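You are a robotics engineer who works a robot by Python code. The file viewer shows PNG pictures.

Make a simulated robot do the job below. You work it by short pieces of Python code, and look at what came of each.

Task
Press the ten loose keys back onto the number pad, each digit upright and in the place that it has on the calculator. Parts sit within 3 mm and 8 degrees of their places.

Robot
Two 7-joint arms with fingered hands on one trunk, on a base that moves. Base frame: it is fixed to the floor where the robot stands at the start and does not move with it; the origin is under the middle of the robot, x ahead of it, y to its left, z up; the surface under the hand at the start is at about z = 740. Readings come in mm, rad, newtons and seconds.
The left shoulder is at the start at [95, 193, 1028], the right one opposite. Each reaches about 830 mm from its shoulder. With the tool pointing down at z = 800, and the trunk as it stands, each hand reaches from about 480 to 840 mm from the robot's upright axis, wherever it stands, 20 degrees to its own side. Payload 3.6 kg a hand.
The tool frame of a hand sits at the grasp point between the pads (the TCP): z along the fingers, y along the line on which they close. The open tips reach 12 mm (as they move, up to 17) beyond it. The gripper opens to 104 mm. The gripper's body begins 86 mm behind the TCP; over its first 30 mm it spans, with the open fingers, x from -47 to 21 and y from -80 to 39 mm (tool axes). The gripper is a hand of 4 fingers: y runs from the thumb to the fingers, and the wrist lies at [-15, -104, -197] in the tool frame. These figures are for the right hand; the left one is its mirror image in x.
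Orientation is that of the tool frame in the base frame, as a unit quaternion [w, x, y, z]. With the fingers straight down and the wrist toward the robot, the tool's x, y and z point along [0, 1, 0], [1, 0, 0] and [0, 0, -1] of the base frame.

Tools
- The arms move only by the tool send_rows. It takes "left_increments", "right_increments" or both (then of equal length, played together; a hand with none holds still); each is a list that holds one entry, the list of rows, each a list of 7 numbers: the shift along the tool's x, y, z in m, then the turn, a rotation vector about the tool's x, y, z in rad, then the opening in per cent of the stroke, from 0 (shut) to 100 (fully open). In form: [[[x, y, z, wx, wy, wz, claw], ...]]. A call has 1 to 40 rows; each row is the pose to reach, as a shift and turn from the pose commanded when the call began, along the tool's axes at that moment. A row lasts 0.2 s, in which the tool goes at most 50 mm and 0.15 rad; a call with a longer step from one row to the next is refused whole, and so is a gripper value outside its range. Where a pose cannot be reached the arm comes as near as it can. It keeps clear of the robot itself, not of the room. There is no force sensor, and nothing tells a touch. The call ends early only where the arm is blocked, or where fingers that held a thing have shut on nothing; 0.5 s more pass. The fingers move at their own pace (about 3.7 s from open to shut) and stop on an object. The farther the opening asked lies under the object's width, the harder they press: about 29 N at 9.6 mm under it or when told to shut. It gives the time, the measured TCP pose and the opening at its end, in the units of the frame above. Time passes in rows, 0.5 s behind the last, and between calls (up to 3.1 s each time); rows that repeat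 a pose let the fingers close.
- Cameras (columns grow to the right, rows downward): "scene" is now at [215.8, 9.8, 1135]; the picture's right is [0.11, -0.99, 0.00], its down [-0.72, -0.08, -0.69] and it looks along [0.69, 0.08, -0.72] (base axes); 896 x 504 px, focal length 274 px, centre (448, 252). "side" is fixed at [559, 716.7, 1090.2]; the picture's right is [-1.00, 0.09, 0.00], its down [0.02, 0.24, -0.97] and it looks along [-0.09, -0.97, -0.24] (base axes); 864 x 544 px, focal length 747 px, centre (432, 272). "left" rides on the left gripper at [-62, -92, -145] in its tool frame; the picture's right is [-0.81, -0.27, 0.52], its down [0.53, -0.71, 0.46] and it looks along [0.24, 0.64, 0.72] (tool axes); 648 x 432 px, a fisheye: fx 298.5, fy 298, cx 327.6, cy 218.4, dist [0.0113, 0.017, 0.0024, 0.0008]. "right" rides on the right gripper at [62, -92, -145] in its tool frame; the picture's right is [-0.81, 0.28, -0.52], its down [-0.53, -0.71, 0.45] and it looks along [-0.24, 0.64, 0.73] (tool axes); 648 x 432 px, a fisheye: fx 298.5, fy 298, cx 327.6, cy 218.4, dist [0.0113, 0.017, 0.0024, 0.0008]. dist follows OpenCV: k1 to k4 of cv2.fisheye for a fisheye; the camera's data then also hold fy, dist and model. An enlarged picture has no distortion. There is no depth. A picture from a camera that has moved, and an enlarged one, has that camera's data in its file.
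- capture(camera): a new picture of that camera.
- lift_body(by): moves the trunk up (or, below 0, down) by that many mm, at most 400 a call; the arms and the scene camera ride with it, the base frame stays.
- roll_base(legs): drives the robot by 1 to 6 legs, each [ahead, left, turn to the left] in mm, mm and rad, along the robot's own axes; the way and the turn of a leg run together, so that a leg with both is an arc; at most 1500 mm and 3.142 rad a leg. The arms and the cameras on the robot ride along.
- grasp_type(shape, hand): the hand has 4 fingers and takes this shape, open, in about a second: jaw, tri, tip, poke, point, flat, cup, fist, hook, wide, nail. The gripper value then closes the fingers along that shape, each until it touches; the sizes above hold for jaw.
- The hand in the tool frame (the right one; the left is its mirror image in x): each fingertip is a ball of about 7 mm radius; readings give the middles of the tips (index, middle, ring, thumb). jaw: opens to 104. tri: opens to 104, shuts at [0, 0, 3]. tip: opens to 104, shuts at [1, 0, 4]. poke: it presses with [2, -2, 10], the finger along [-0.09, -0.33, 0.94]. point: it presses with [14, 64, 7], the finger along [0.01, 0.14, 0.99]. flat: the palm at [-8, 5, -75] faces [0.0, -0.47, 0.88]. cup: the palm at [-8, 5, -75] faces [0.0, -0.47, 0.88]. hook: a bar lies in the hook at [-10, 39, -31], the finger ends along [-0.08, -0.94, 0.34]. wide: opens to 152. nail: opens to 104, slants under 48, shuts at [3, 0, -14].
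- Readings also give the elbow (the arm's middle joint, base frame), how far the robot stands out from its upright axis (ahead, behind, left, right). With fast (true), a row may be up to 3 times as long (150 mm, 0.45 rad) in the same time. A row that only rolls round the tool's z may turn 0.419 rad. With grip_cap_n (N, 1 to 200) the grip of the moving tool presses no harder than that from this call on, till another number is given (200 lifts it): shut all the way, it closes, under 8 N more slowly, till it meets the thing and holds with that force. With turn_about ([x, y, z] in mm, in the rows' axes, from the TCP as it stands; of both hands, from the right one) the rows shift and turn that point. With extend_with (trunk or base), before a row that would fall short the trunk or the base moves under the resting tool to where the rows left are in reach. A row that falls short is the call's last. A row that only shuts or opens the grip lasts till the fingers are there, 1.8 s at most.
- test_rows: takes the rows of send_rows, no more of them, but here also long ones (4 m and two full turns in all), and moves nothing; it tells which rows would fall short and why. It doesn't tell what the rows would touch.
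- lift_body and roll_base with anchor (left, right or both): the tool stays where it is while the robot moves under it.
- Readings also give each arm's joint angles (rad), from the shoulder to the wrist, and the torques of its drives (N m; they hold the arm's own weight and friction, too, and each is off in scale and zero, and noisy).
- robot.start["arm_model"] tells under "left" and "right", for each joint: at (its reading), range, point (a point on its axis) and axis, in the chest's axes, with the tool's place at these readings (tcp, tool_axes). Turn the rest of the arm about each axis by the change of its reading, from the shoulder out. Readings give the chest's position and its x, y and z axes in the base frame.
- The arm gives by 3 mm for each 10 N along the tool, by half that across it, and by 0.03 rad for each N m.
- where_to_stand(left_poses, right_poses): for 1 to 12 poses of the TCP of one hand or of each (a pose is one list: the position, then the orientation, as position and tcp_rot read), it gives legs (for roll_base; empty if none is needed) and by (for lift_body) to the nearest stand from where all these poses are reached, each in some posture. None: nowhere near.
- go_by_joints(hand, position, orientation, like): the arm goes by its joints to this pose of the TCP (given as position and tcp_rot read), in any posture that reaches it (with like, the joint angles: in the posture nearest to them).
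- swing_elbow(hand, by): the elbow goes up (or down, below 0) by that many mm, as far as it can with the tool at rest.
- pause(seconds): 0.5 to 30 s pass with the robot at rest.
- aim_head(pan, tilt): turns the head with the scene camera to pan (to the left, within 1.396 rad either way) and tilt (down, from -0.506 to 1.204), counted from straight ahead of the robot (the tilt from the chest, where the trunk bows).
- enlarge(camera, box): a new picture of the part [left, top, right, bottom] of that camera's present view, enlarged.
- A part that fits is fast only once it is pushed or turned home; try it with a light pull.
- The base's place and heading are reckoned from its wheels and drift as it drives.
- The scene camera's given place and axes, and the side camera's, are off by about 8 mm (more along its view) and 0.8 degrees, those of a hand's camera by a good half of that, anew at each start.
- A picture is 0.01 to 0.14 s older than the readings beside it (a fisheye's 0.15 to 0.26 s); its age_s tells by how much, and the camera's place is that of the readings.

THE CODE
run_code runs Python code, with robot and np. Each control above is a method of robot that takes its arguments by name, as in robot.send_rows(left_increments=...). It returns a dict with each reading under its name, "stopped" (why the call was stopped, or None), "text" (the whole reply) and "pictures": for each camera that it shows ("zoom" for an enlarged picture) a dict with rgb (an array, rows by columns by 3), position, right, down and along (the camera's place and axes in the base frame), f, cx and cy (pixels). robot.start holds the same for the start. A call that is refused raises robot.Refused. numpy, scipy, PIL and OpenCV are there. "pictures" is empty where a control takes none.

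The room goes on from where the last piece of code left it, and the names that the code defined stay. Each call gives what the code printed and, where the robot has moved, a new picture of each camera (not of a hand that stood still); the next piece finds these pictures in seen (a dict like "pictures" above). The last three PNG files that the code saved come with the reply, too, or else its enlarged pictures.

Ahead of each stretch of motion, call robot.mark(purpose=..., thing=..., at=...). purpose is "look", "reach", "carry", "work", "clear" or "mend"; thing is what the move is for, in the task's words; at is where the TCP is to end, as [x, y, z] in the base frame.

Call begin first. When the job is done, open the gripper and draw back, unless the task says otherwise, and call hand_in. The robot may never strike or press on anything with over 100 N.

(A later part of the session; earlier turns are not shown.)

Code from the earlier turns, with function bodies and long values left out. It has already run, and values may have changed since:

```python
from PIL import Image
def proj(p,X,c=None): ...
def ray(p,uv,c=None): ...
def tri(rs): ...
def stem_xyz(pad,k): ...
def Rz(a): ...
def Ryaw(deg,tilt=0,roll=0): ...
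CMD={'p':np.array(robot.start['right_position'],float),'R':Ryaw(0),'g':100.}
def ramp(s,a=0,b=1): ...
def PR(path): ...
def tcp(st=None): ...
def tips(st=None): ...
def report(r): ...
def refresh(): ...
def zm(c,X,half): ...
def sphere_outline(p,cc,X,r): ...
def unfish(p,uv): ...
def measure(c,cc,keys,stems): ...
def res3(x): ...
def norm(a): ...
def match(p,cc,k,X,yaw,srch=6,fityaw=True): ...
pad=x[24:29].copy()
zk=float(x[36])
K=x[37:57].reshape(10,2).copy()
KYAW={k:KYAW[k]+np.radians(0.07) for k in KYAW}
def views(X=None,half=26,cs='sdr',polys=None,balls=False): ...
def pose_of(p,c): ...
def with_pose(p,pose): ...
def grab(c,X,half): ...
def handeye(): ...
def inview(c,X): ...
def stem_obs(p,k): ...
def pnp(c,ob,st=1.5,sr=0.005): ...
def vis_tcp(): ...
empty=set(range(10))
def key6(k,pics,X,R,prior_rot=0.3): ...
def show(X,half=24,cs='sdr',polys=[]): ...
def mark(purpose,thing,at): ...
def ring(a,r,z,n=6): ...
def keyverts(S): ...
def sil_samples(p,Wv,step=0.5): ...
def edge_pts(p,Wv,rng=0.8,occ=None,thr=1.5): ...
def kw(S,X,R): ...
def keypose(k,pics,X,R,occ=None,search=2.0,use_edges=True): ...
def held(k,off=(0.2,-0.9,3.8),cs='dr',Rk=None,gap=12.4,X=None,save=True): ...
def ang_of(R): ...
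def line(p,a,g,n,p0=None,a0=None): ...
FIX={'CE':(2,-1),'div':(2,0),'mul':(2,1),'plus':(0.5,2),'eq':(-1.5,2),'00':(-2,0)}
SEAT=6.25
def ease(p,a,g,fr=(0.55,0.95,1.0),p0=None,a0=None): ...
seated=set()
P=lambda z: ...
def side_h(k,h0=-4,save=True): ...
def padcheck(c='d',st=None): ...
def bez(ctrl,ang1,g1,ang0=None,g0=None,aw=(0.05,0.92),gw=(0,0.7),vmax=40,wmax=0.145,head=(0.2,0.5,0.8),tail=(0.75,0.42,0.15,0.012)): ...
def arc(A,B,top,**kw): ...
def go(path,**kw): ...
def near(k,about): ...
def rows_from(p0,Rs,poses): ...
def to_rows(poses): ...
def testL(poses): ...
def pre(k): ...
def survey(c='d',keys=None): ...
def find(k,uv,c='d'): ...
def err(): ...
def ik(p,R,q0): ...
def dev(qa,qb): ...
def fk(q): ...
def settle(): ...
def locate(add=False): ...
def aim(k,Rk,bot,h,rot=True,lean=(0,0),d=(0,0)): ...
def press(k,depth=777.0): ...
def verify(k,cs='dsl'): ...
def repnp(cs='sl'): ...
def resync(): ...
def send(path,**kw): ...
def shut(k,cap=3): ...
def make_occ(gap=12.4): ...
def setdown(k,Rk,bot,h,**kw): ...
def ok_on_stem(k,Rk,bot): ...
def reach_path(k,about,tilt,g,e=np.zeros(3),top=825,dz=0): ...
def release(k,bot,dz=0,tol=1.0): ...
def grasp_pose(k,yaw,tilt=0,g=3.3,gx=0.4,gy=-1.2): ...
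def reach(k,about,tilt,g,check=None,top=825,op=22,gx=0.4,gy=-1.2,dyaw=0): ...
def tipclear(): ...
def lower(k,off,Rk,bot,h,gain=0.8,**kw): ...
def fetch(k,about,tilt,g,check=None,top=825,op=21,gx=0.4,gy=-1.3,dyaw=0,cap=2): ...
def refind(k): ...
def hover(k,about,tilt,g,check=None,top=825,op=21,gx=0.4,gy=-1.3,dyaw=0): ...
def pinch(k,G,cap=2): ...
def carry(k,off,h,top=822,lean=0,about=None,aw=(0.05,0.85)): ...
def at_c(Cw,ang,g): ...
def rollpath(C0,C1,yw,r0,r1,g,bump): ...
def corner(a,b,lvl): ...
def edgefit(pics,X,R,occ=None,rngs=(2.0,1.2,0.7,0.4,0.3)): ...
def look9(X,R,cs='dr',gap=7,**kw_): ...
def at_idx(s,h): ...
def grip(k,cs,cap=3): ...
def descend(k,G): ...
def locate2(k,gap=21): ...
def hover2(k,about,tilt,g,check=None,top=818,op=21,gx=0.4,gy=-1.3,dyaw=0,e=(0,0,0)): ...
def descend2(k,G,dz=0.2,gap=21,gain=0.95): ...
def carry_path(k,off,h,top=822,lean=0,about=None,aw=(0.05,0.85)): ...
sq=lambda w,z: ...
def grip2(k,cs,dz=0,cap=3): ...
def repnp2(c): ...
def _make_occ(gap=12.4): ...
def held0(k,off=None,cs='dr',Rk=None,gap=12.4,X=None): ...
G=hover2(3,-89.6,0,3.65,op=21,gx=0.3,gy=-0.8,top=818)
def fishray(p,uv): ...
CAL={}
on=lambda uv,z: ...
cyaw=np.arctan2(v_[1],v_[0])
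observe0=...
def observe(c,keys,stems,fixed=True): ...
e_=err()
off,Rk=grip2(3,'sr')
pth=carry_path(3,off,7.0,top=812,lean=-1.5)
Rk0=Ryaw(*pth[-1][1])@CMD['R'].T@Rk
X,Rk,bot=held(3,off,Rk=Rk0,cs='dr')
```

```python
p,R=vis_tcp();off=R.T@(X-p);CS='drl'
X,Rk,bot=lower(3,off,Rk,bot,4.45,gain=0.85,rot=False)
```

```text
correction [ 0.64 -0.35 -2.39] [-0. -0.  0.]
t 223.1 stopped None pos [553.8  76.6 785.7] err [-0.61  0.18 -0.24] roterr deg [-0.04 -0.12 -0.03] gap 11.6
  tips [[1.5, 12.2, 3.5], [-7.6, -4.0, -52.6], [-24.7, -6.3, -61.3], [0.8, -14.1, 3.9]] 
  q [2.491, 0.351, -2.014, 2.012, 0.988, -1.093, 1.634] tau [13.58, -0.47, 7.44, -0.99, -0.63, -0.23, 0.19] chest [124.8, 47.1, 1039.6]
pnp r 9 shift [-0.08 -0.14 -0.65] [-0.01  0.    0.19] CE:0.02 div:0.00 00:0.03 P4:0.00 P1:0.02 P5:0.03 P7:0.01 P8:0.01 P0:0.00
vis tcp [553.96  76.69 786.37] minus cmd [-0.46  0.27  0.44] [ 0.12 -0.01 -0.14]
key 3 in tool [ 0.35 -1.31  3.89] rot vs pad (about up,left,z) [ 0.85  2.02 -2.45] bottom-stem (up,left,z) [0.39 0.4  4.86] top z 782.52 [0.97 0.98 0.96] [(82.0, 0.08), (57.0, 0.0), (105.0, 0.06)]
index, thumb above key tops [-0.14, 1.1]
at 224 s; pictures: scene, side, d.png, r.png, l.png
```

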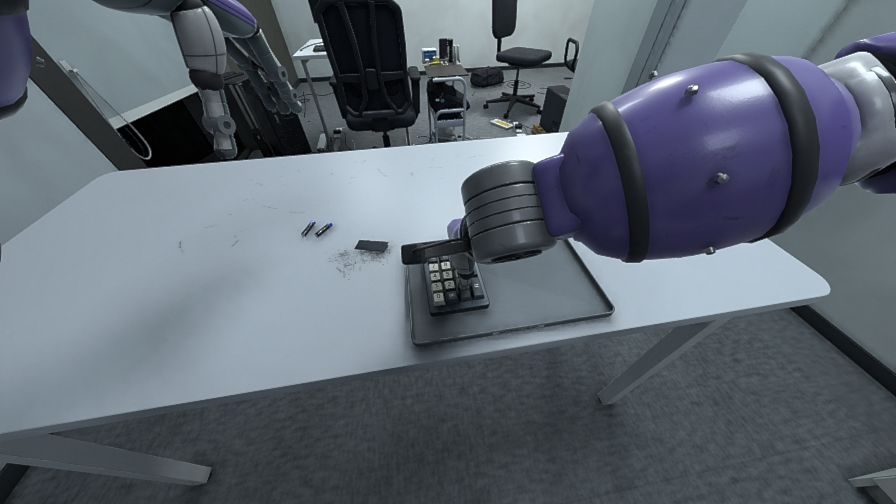

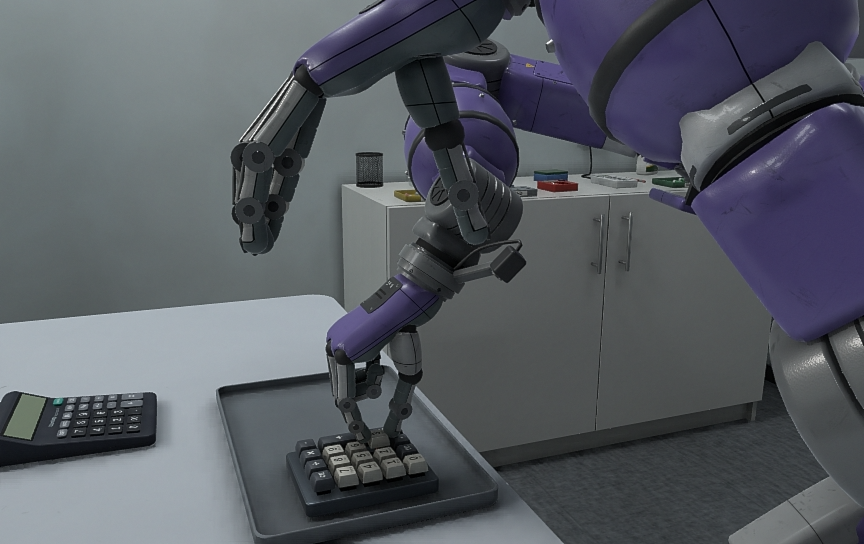

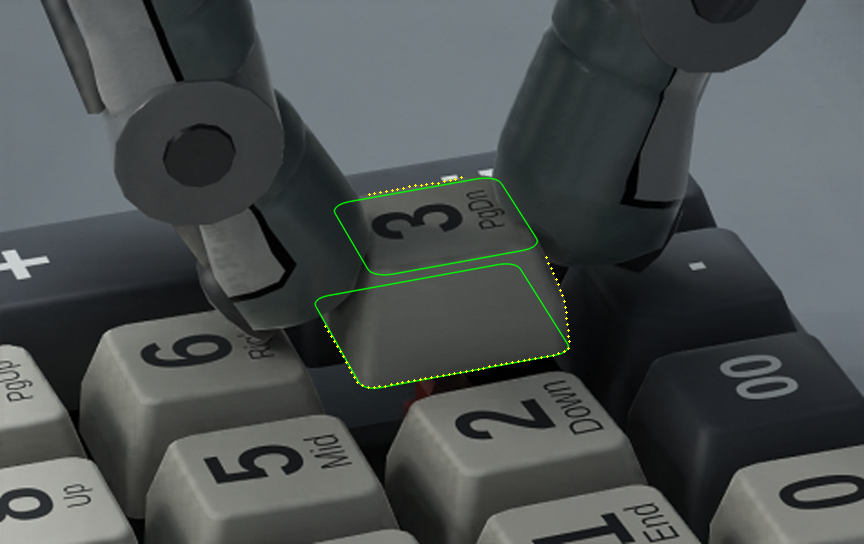

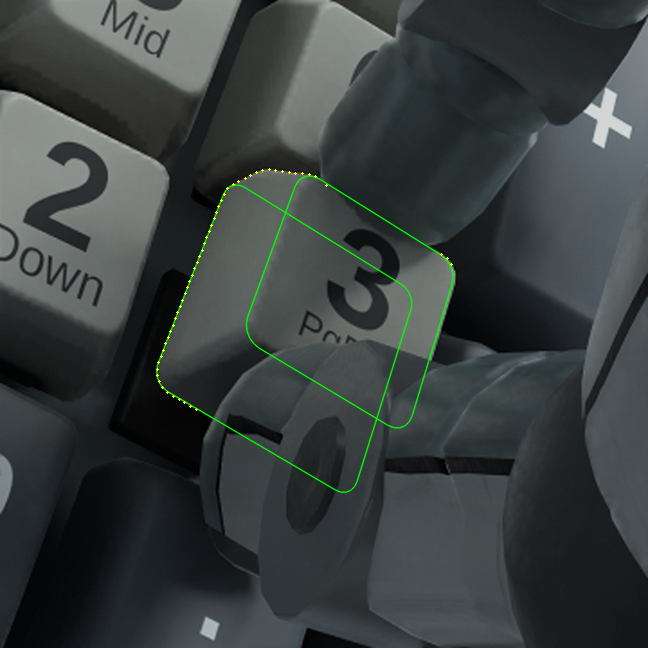

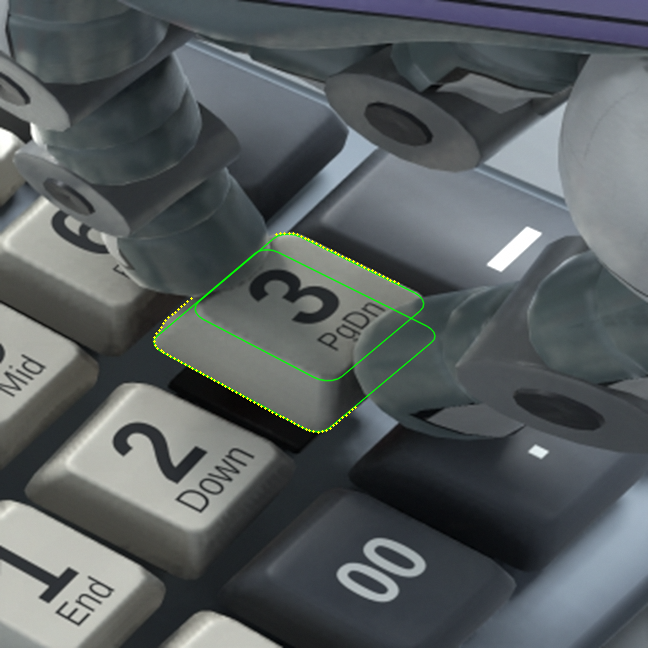

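```python
X,Rk,bot=lower(3,off,Rk,bot,4.45,gain=0.7,rot=False)
d=Rz(pad[3]).T@(bot-stem_xyz(pad,3))
if abs(d[:2]).max()<0.4:
    r=send([(CMD['p'],CMD['ang'],19)]);empty.discard(3);locate()
    X,Rk,bot=held(3,cs='drl',X=stem_xyz(pad,3)+[0,0,7.5],gap=17);print(ok_on_stem(3,Rk,bot))
```

```text
correction [-0.18 -0.35 -0.41] [0. 0. 0.]
t 224.1 stopped None pos [553.1  75.2 785.2] err [-1.13 -0.87 -0.33] roterr deg [-0.04 -0.12 -0.03] gap 11.6
  tips [[1.5, 12.2, 3.5], [-7.6, -4.0, -52.6], [-24.7, -6.3, -61.3], [0.8, -14.1, 3.9]] 
  q [2.491, 0.354, -2.016, 2.014, 0.988, -1.093, 1.632] tau [14.1, 0.2, 7.54, -0.47, -0.54, -0.09, 0.11] chest [124.7, 47.0, 1039.6]
pnp r 9 shift [ 0.46  0.09 -0.67] [0.03 0.05 0.16] CE:0.01 div:0.00 00:0.03 P4:0.00 P1:0.01 P5:0.02 P7:0.01 P8:0.01 P0:0.01
vis tcp [554.04  75.75 786.28] minus cmd [-0.19 -0.32  0.75] [ 0.09 -0.07 -0.13]
key 3 in tool [ 0.38 -1.36  3.76] rot vs pad (about up,left,z) [ 0.91  2.09 -2.47] bottom-stem (up,left,z) [ 0.15 -0.49  4.89] top z 782.55 [0.97 0.98 0.96] [(82.0, 0.08), (58.0, 0.01), (105.0, 0.07)]
index, thumb above key tops [-0.22, 0.99]
at 225 s; pictures: scene, side, d.png, r.png, l.png
```

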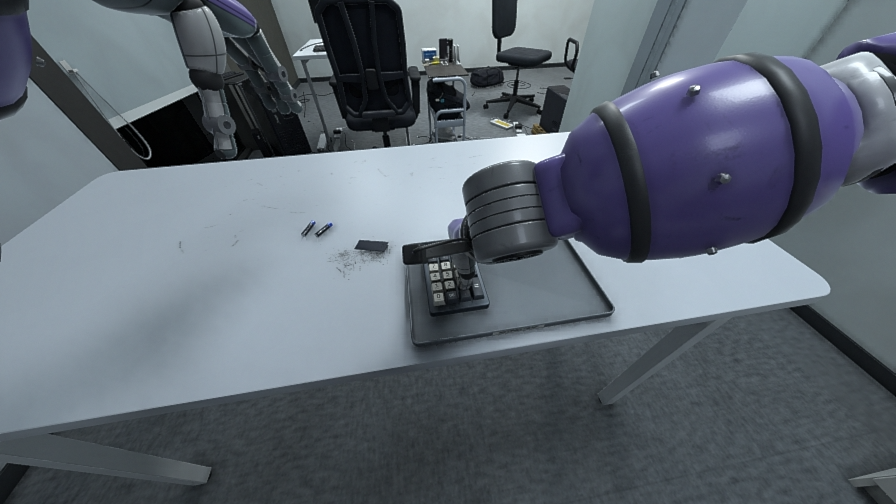

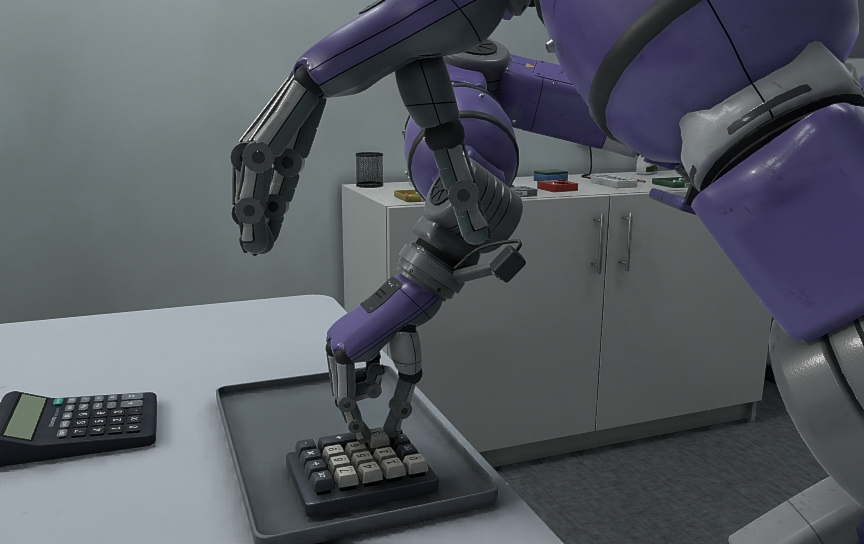

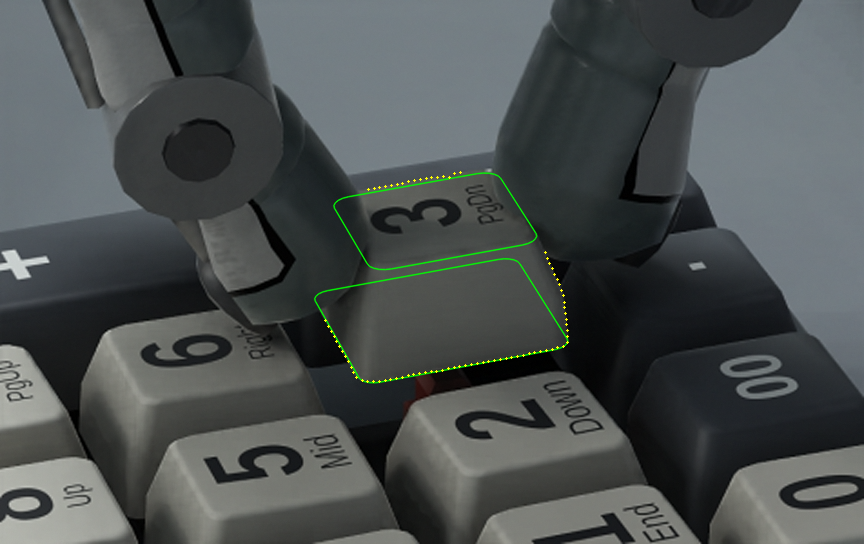

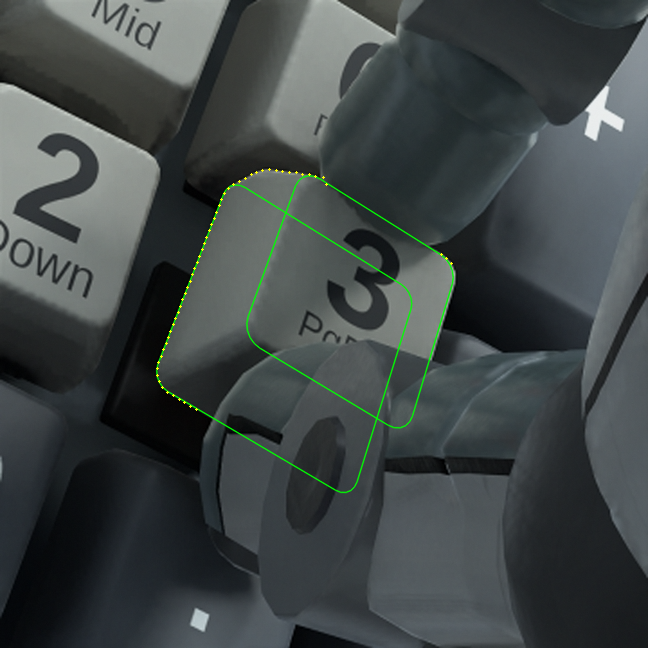

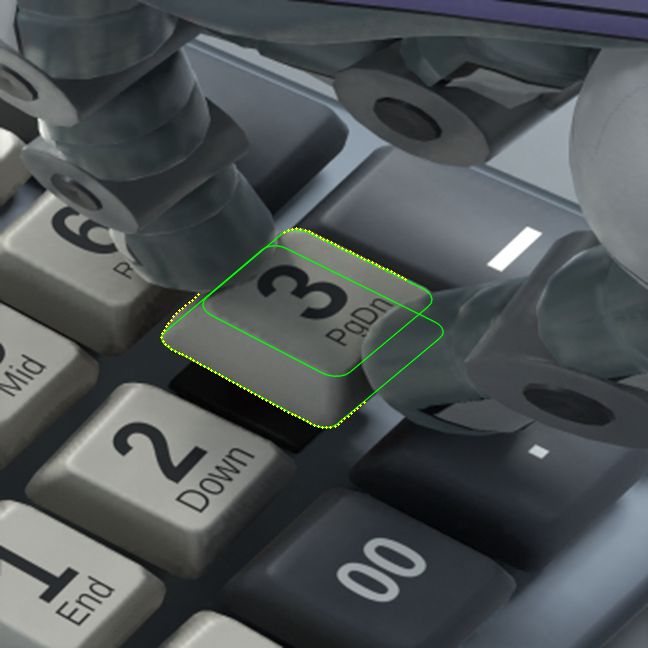

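```python
r=send([(CMD['p'],CMD['ang'],19)]);empty.discard(3);locate()
X,Rk,bot=held(3,cs='drl',X=stem_xyz(pad,3)+[0,0,7.5],gap=17);print(ok_on_stem(3,Rk,bot),tipclear())
```

```text
t 225.9 stopped None pos [553.1  75.1 785.3] err [-1.13 -0.97 -0.23] roterr deg [-0.04 -0.12 -0.03] gap 19.2
  tips [[-0.4, 16.7, 4.1], [-8.8, -3.7, -50.2], [-25.4, -6.3, -56.0], [0.2, -16.6, 3.1]] 
  q [2.491, 0.354, -2.016, 2.014, 0.988, -1.093, 1.632] tau [13.74, -0.42, 7.69, -0.8, -0.51, -0.17, 0.16] chest [124.7, 47.1, 1039.6]
pnp r 9 shift [ 0.52  0.09 -0.66] [0.03 0.06 0.18] CE:0.01 div:0.00 00:0.04 P4:0.01 P1:0.02 P5:0.02 P7:0.01 P8:0.01 P0:0.01
vis tcp [554.08  75.71 786.3 ] minus cmd [-0.15 -0.36  0.77] [ 0.1  -0.08 -0.14]
key 3 in tool [ 1.1  -1.9  11.21] rot vs pad (about up,left,z) [ 0.12 -0.01  0.38] bottom-stem (up,left,z) [-0.15  0.07 -2.52] top z 775.14 [0.97 0.97 0.96] [(74.0, 0.08), (92.0, 0.08), (147.0, 0.07)]
True [-0.2, 1.01]
at 226 s; pictures: scene, right, side, d.png, r.png, l.png
```

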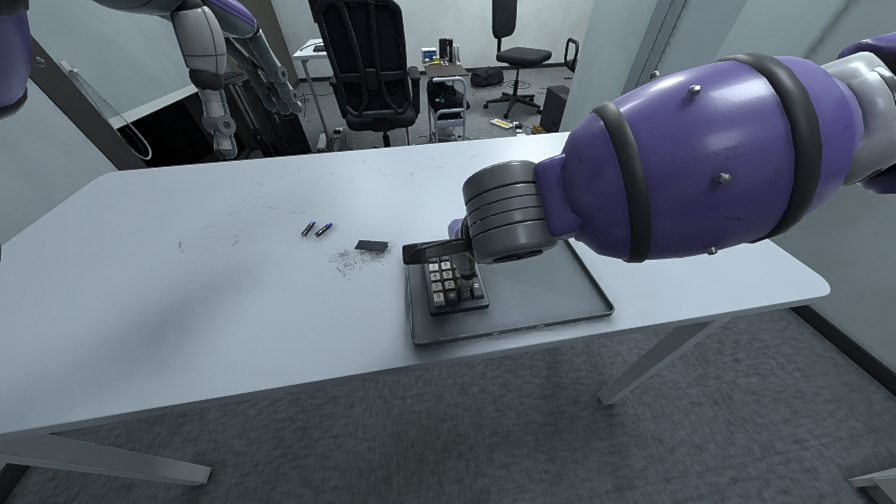

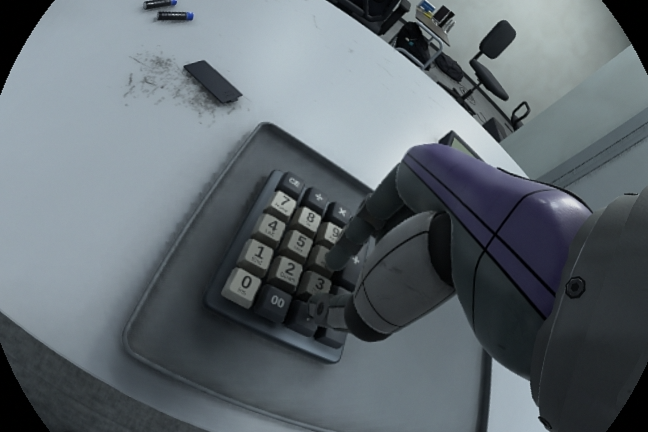

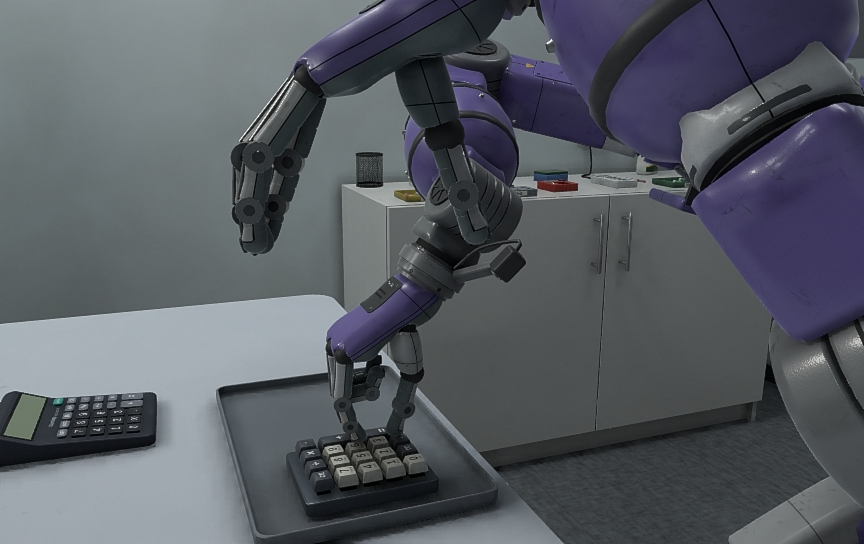

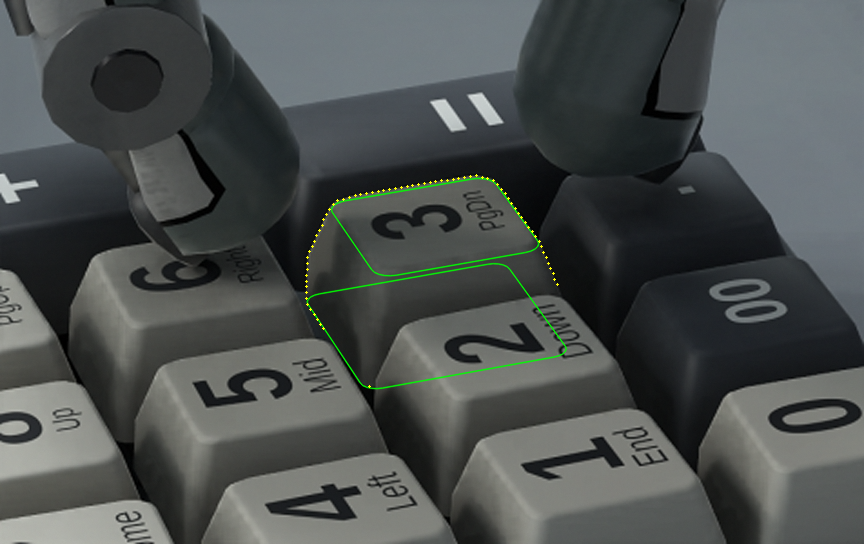

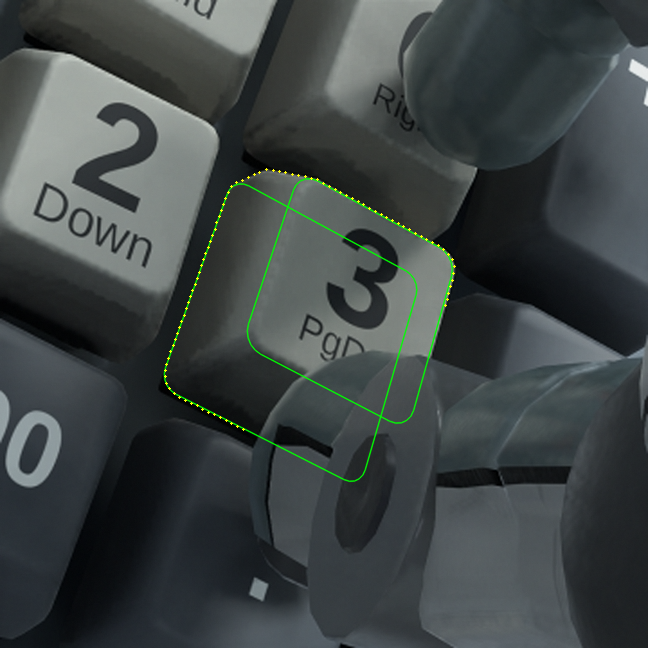

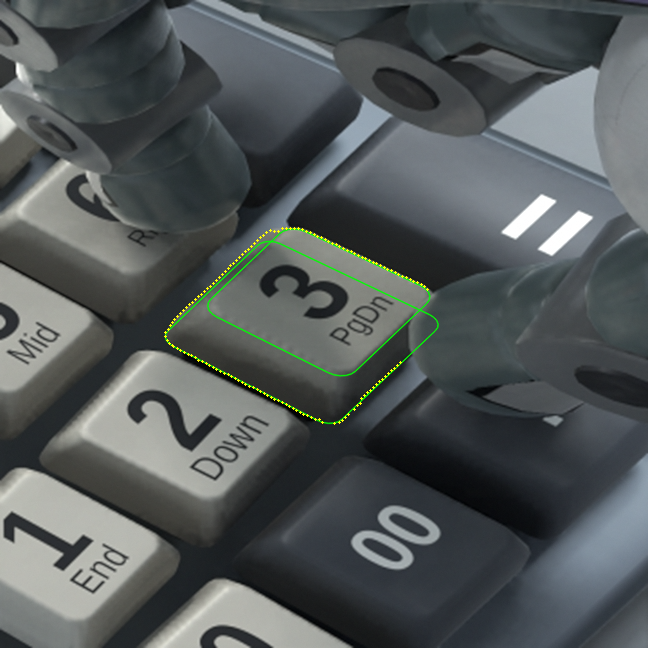

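```python
POFF=np.array([0.4,-2.1,0.0])
press(3);seated.add(3)
for c in 'dl': Image.fromarray(grab(c,stem_xyz(pad,3)+[0,0,5],26)['rgb']).save(c+'.png')
```

```text
t 228.8 stopped None pos [553.2  76.5 781.5] err [-0.93 -0.31  4.5 ] roterr deg [ 0.44 -0.18 -0.31] gap 0.0
  tips [[2.2, 1.9, 3.8], [-8.3, -3.1, -54.1], [-25.5, -6.1, -62.8], [-1.2, -8.3, 3.0]] 
  q [2.468, 0.365, -2.019, 2.03, 0.922, -1.084, 1.648] tau [10.04, -0.53, 4.36, 0.29, 0.33, -0.2, -0.06] chest [124.3, 47.1, 1039.7]
pressed: bottom edge 0.86
at 229 s; pictures: scene, right, side, d.png, l.png
```

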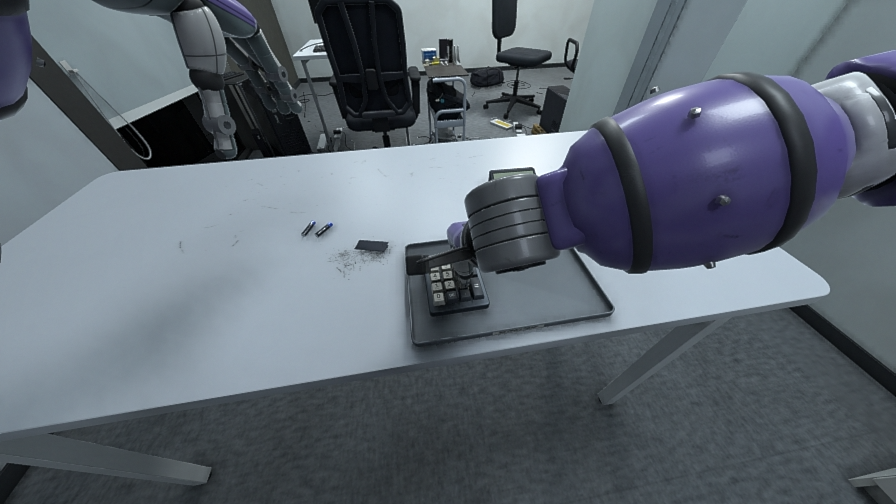

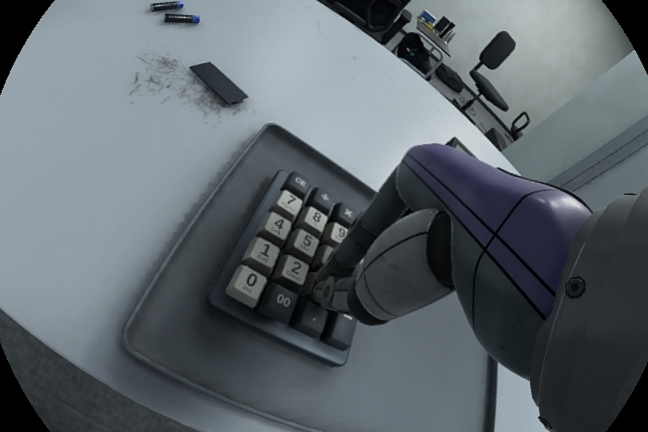

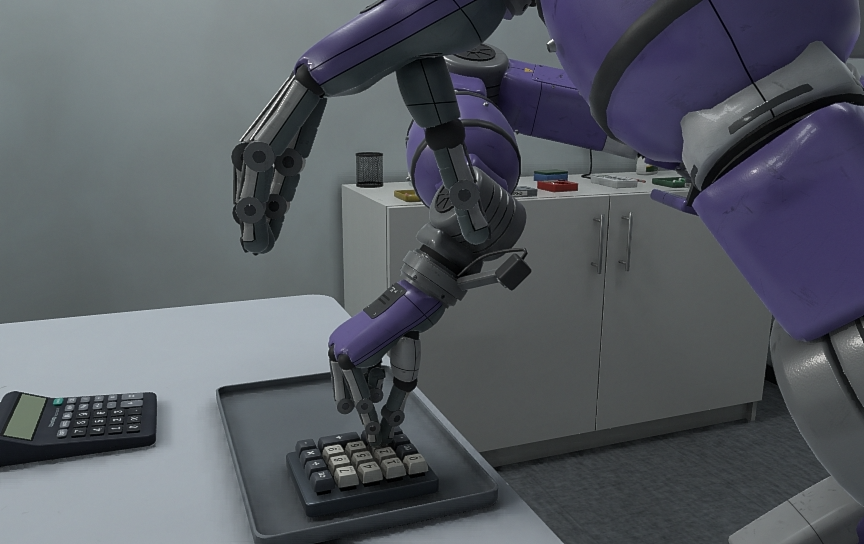

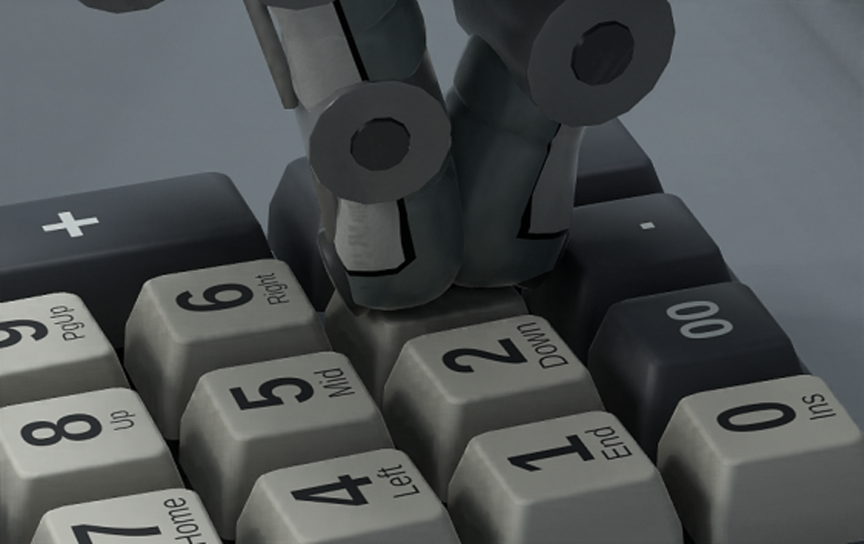

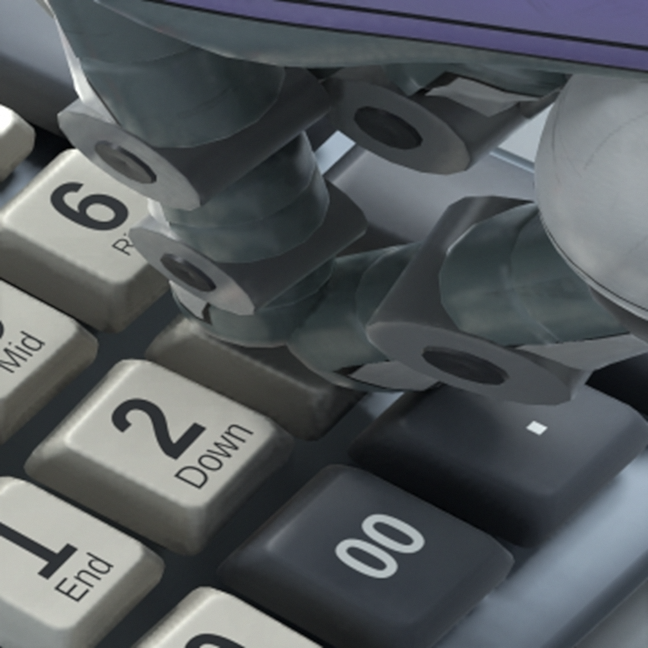

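```python
p0=CMD['p'].copy();E=np.array([575.,-95,885])
mark('clear','number pad',E)
path=[(p0+[0,0,7],CMD['ang'],0)]+bez([p0+[0,0,7],p0+[0,0,70],(p0+E)/2+[0,0,50],E],[25,0,0],100,gw=(0.15,0.75),head=(0.3,0.6,0.85),tail=(0.75,0.45,0.15))
r=go(path,grip_cap_n=200)
```

```text
t 231.2 stopped None pos [574.3 -94.4 883.6] err [-0.7  0.6 -1.4] roterr deg [ 0.13 -0.22 -0.19] gap 97.2
  tips [[-0.5, 57.0, 2.3], [-9.2, -3.4, -45.7], [-25.0, -6.7, -55.8], [0.0, -58.4, 2.3]] 
  q [2.628, 0.993, -1.89, 2.107, 1.342, -0.99, 0.787] tau [10.92, -3.46, 8.09, -0.92, -0.37, 0.16, 0.18] chest [125.8, 47.9, 1039.0]
at 231 s; pictures: scene, right, side
```

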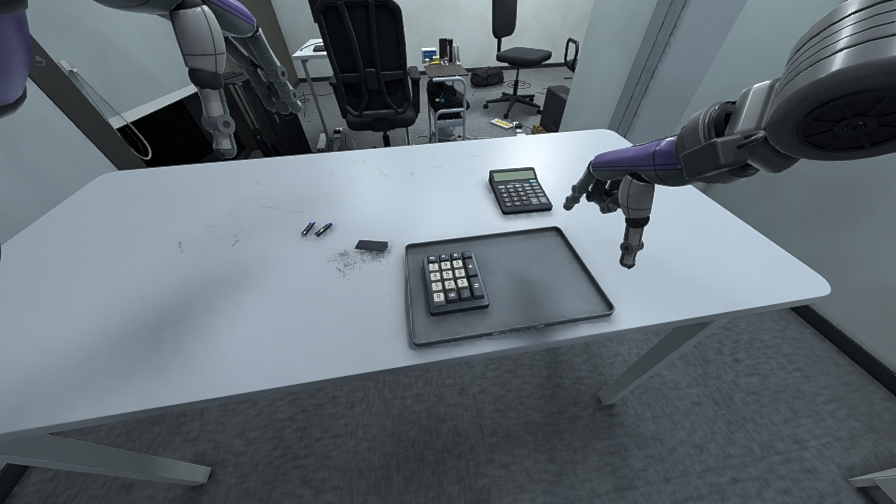

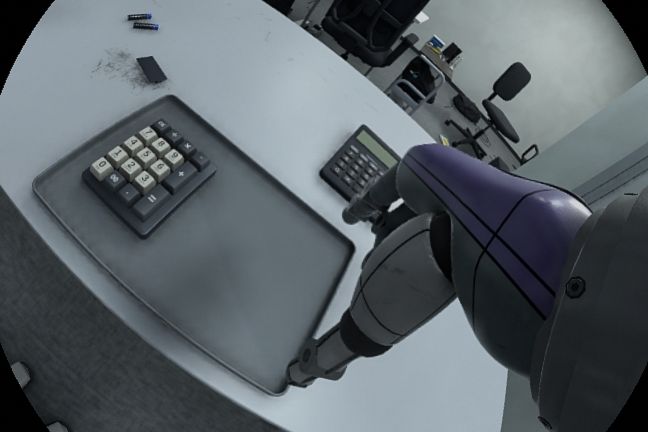

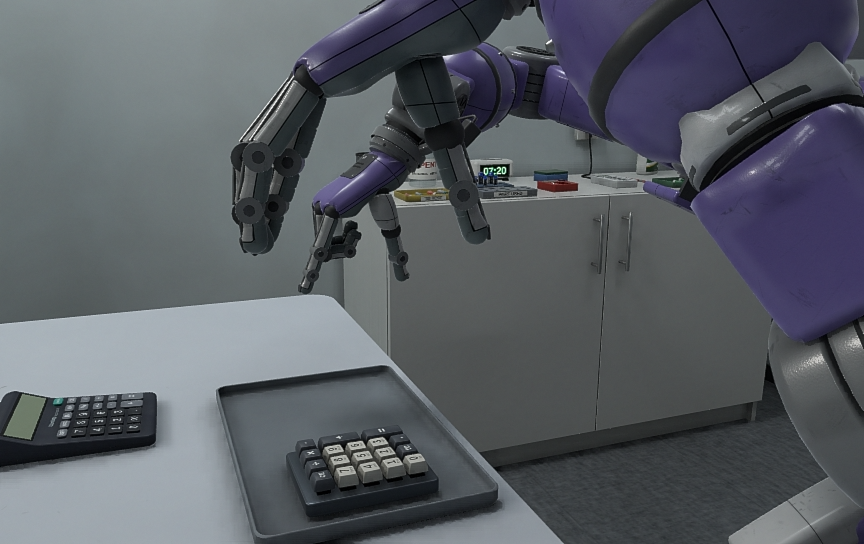

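```python
repnp('sl')
for k in (7,8,9,4,5,6,1,2,3,0): verify(k,'dsl')
for n,ij in FIX.items():
    X0=stem_xyz(pad,ij)+[0,0,SEAT];rs=[]
    for c in 'dsl':
        pc=grab(c,X0,22);Y,y,s=match(pc,None,n,X0,pad[3],fityaw=False)
        if s>0.85: rs.append(ray(pc,proj(pc,Y)))
    if len(rs)>1: print(n,tri(rs)[0]-X0)
Image.fromarray(grab('s',stem_xyz(pad,5),75)['rgb']).save('s.png')
Image.fromarray(grab('d',stem_xyz(pad,5),55)['rgb']).save('d.png')
Image.fromarray(grab('s',CAL['c2']+[35,-10,0],75)['rgb']).save('calc.png')
```

```text
pnp s 10 shift [ 0.12 -0.27 -0.44] [-0.   -0.01 -0.  ] CE:0.01 div:0.01 eq:0.02 00:0.00 c0:0.01 c1:0.03 c00:0.02 c2:0.02 c3:0.07 c4:0.02
pnp l 11 shift [-0.11 -0.09  0.02] [-0.01  0.02  0.  ] CE:0.03 div:0.02 mul:0.10 eq:0.03 00:0.02 c0:0.03 c1:0.01 c00:0.01 c2:0.02 c3:0.04 c4:0.01
key 7 off seat (up,left,z) [ 0.08 -0.07 -0.05] yaw -1.9 ray miss [0.05 0.03 0.05] [0.98 0.99 1.  ]
key 8 off seat (up,left,z) [ 0.08  0.13 -0.01] yaw -0.4 ray miss [0.03 0.03 0.04] [0.99 0.99 1.  ]
key 9 off seat (up,left,z) [ 0.01 -0.19 -0.05] yaw 1.9 ray miss [0.03 0.03 0.04] [0.97 0.99 1.  ]
key 4 off seat (up,left,z) [ 0.1   0.05 -0.02] yaw 1.5 ray miss [0.04 0.03 0.06] [0.98 0.99 0.99]
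key 5 off seat (up,left,z) [-0.02 -0.06 -0.03] yaw -0.9 ray miss [0.04 0.03 0.06] [0.99 0.99 1.  ]
key 6 off seat (up,left,z) [-0.11 -0.13 -0.03] yaw -1.2 ray miss [0.03 0.03 0.05] [0.97 0.99 1.  ]
key 1 off seat (up,left,z) [-0.27  0.04 -0.05] yaw 1.6 ray miss [0.06 0.03 0.09] [0.98 1.   0.99]
key 2 off seat (up,left,z) [-0.13 -0.06 -0.03] yaw 2.2 ray miss [0.04 0.04 0.07] [0.98 0.99 0.99]
key 3 off seat (up,left,z) [-0.02  0.05 -0.05] yaw 1.3 ray miss [0.05 0.04 0.07] [0.99 0.99 1.  ]
key 0 off seat (up,left,z) [-0.11 -0.08 -0.06] yaw -0.7 ray miss [0.07 0.04 0.1 ] [0.99 1.   1.  ]
CE [ 0.07 -0.   -0.08]
div [ 0.05 -0.01 -0.07]
mul [ 0.11 -0.08 -0.06]
plus [ 0.14 -0.13 -0.22]
eq [ 0.07 -0.01 -0.15]
00 [ 0.07 -0.01 -0.16]
at 248 s; pictures: s.png, d.png, calc.png
```

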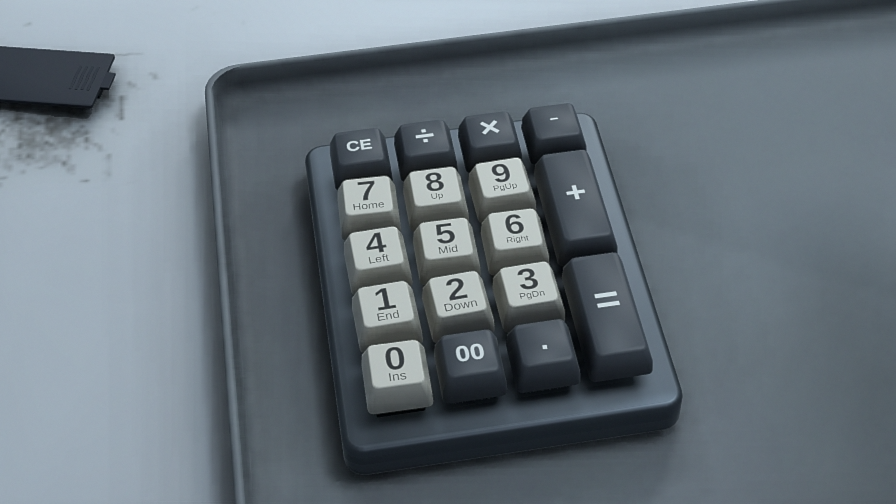

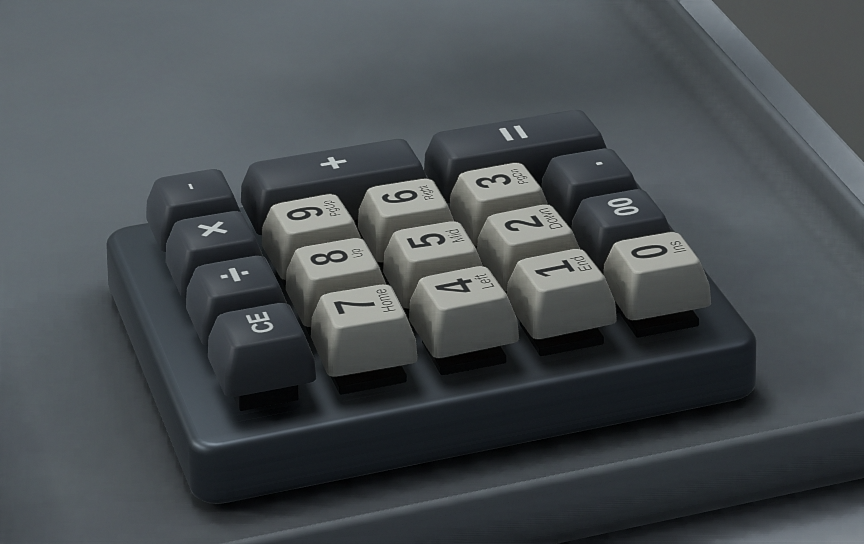

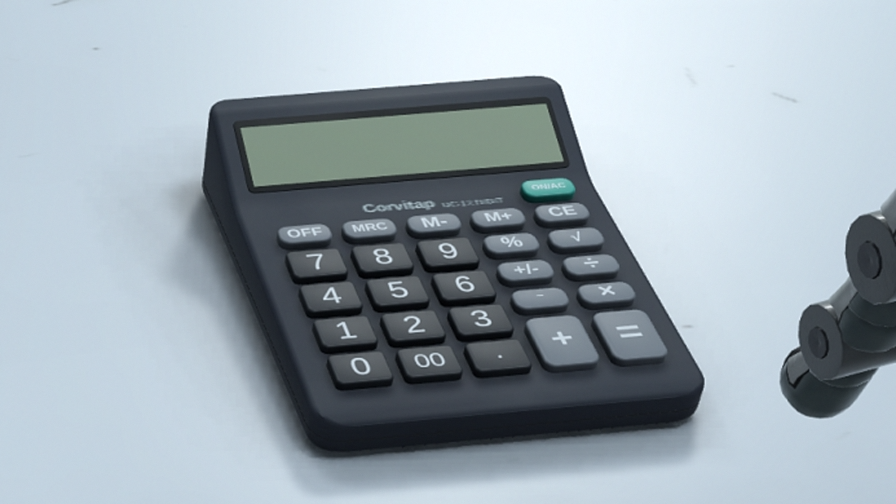

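Request:
hand_in()

```text
Handed in.
```

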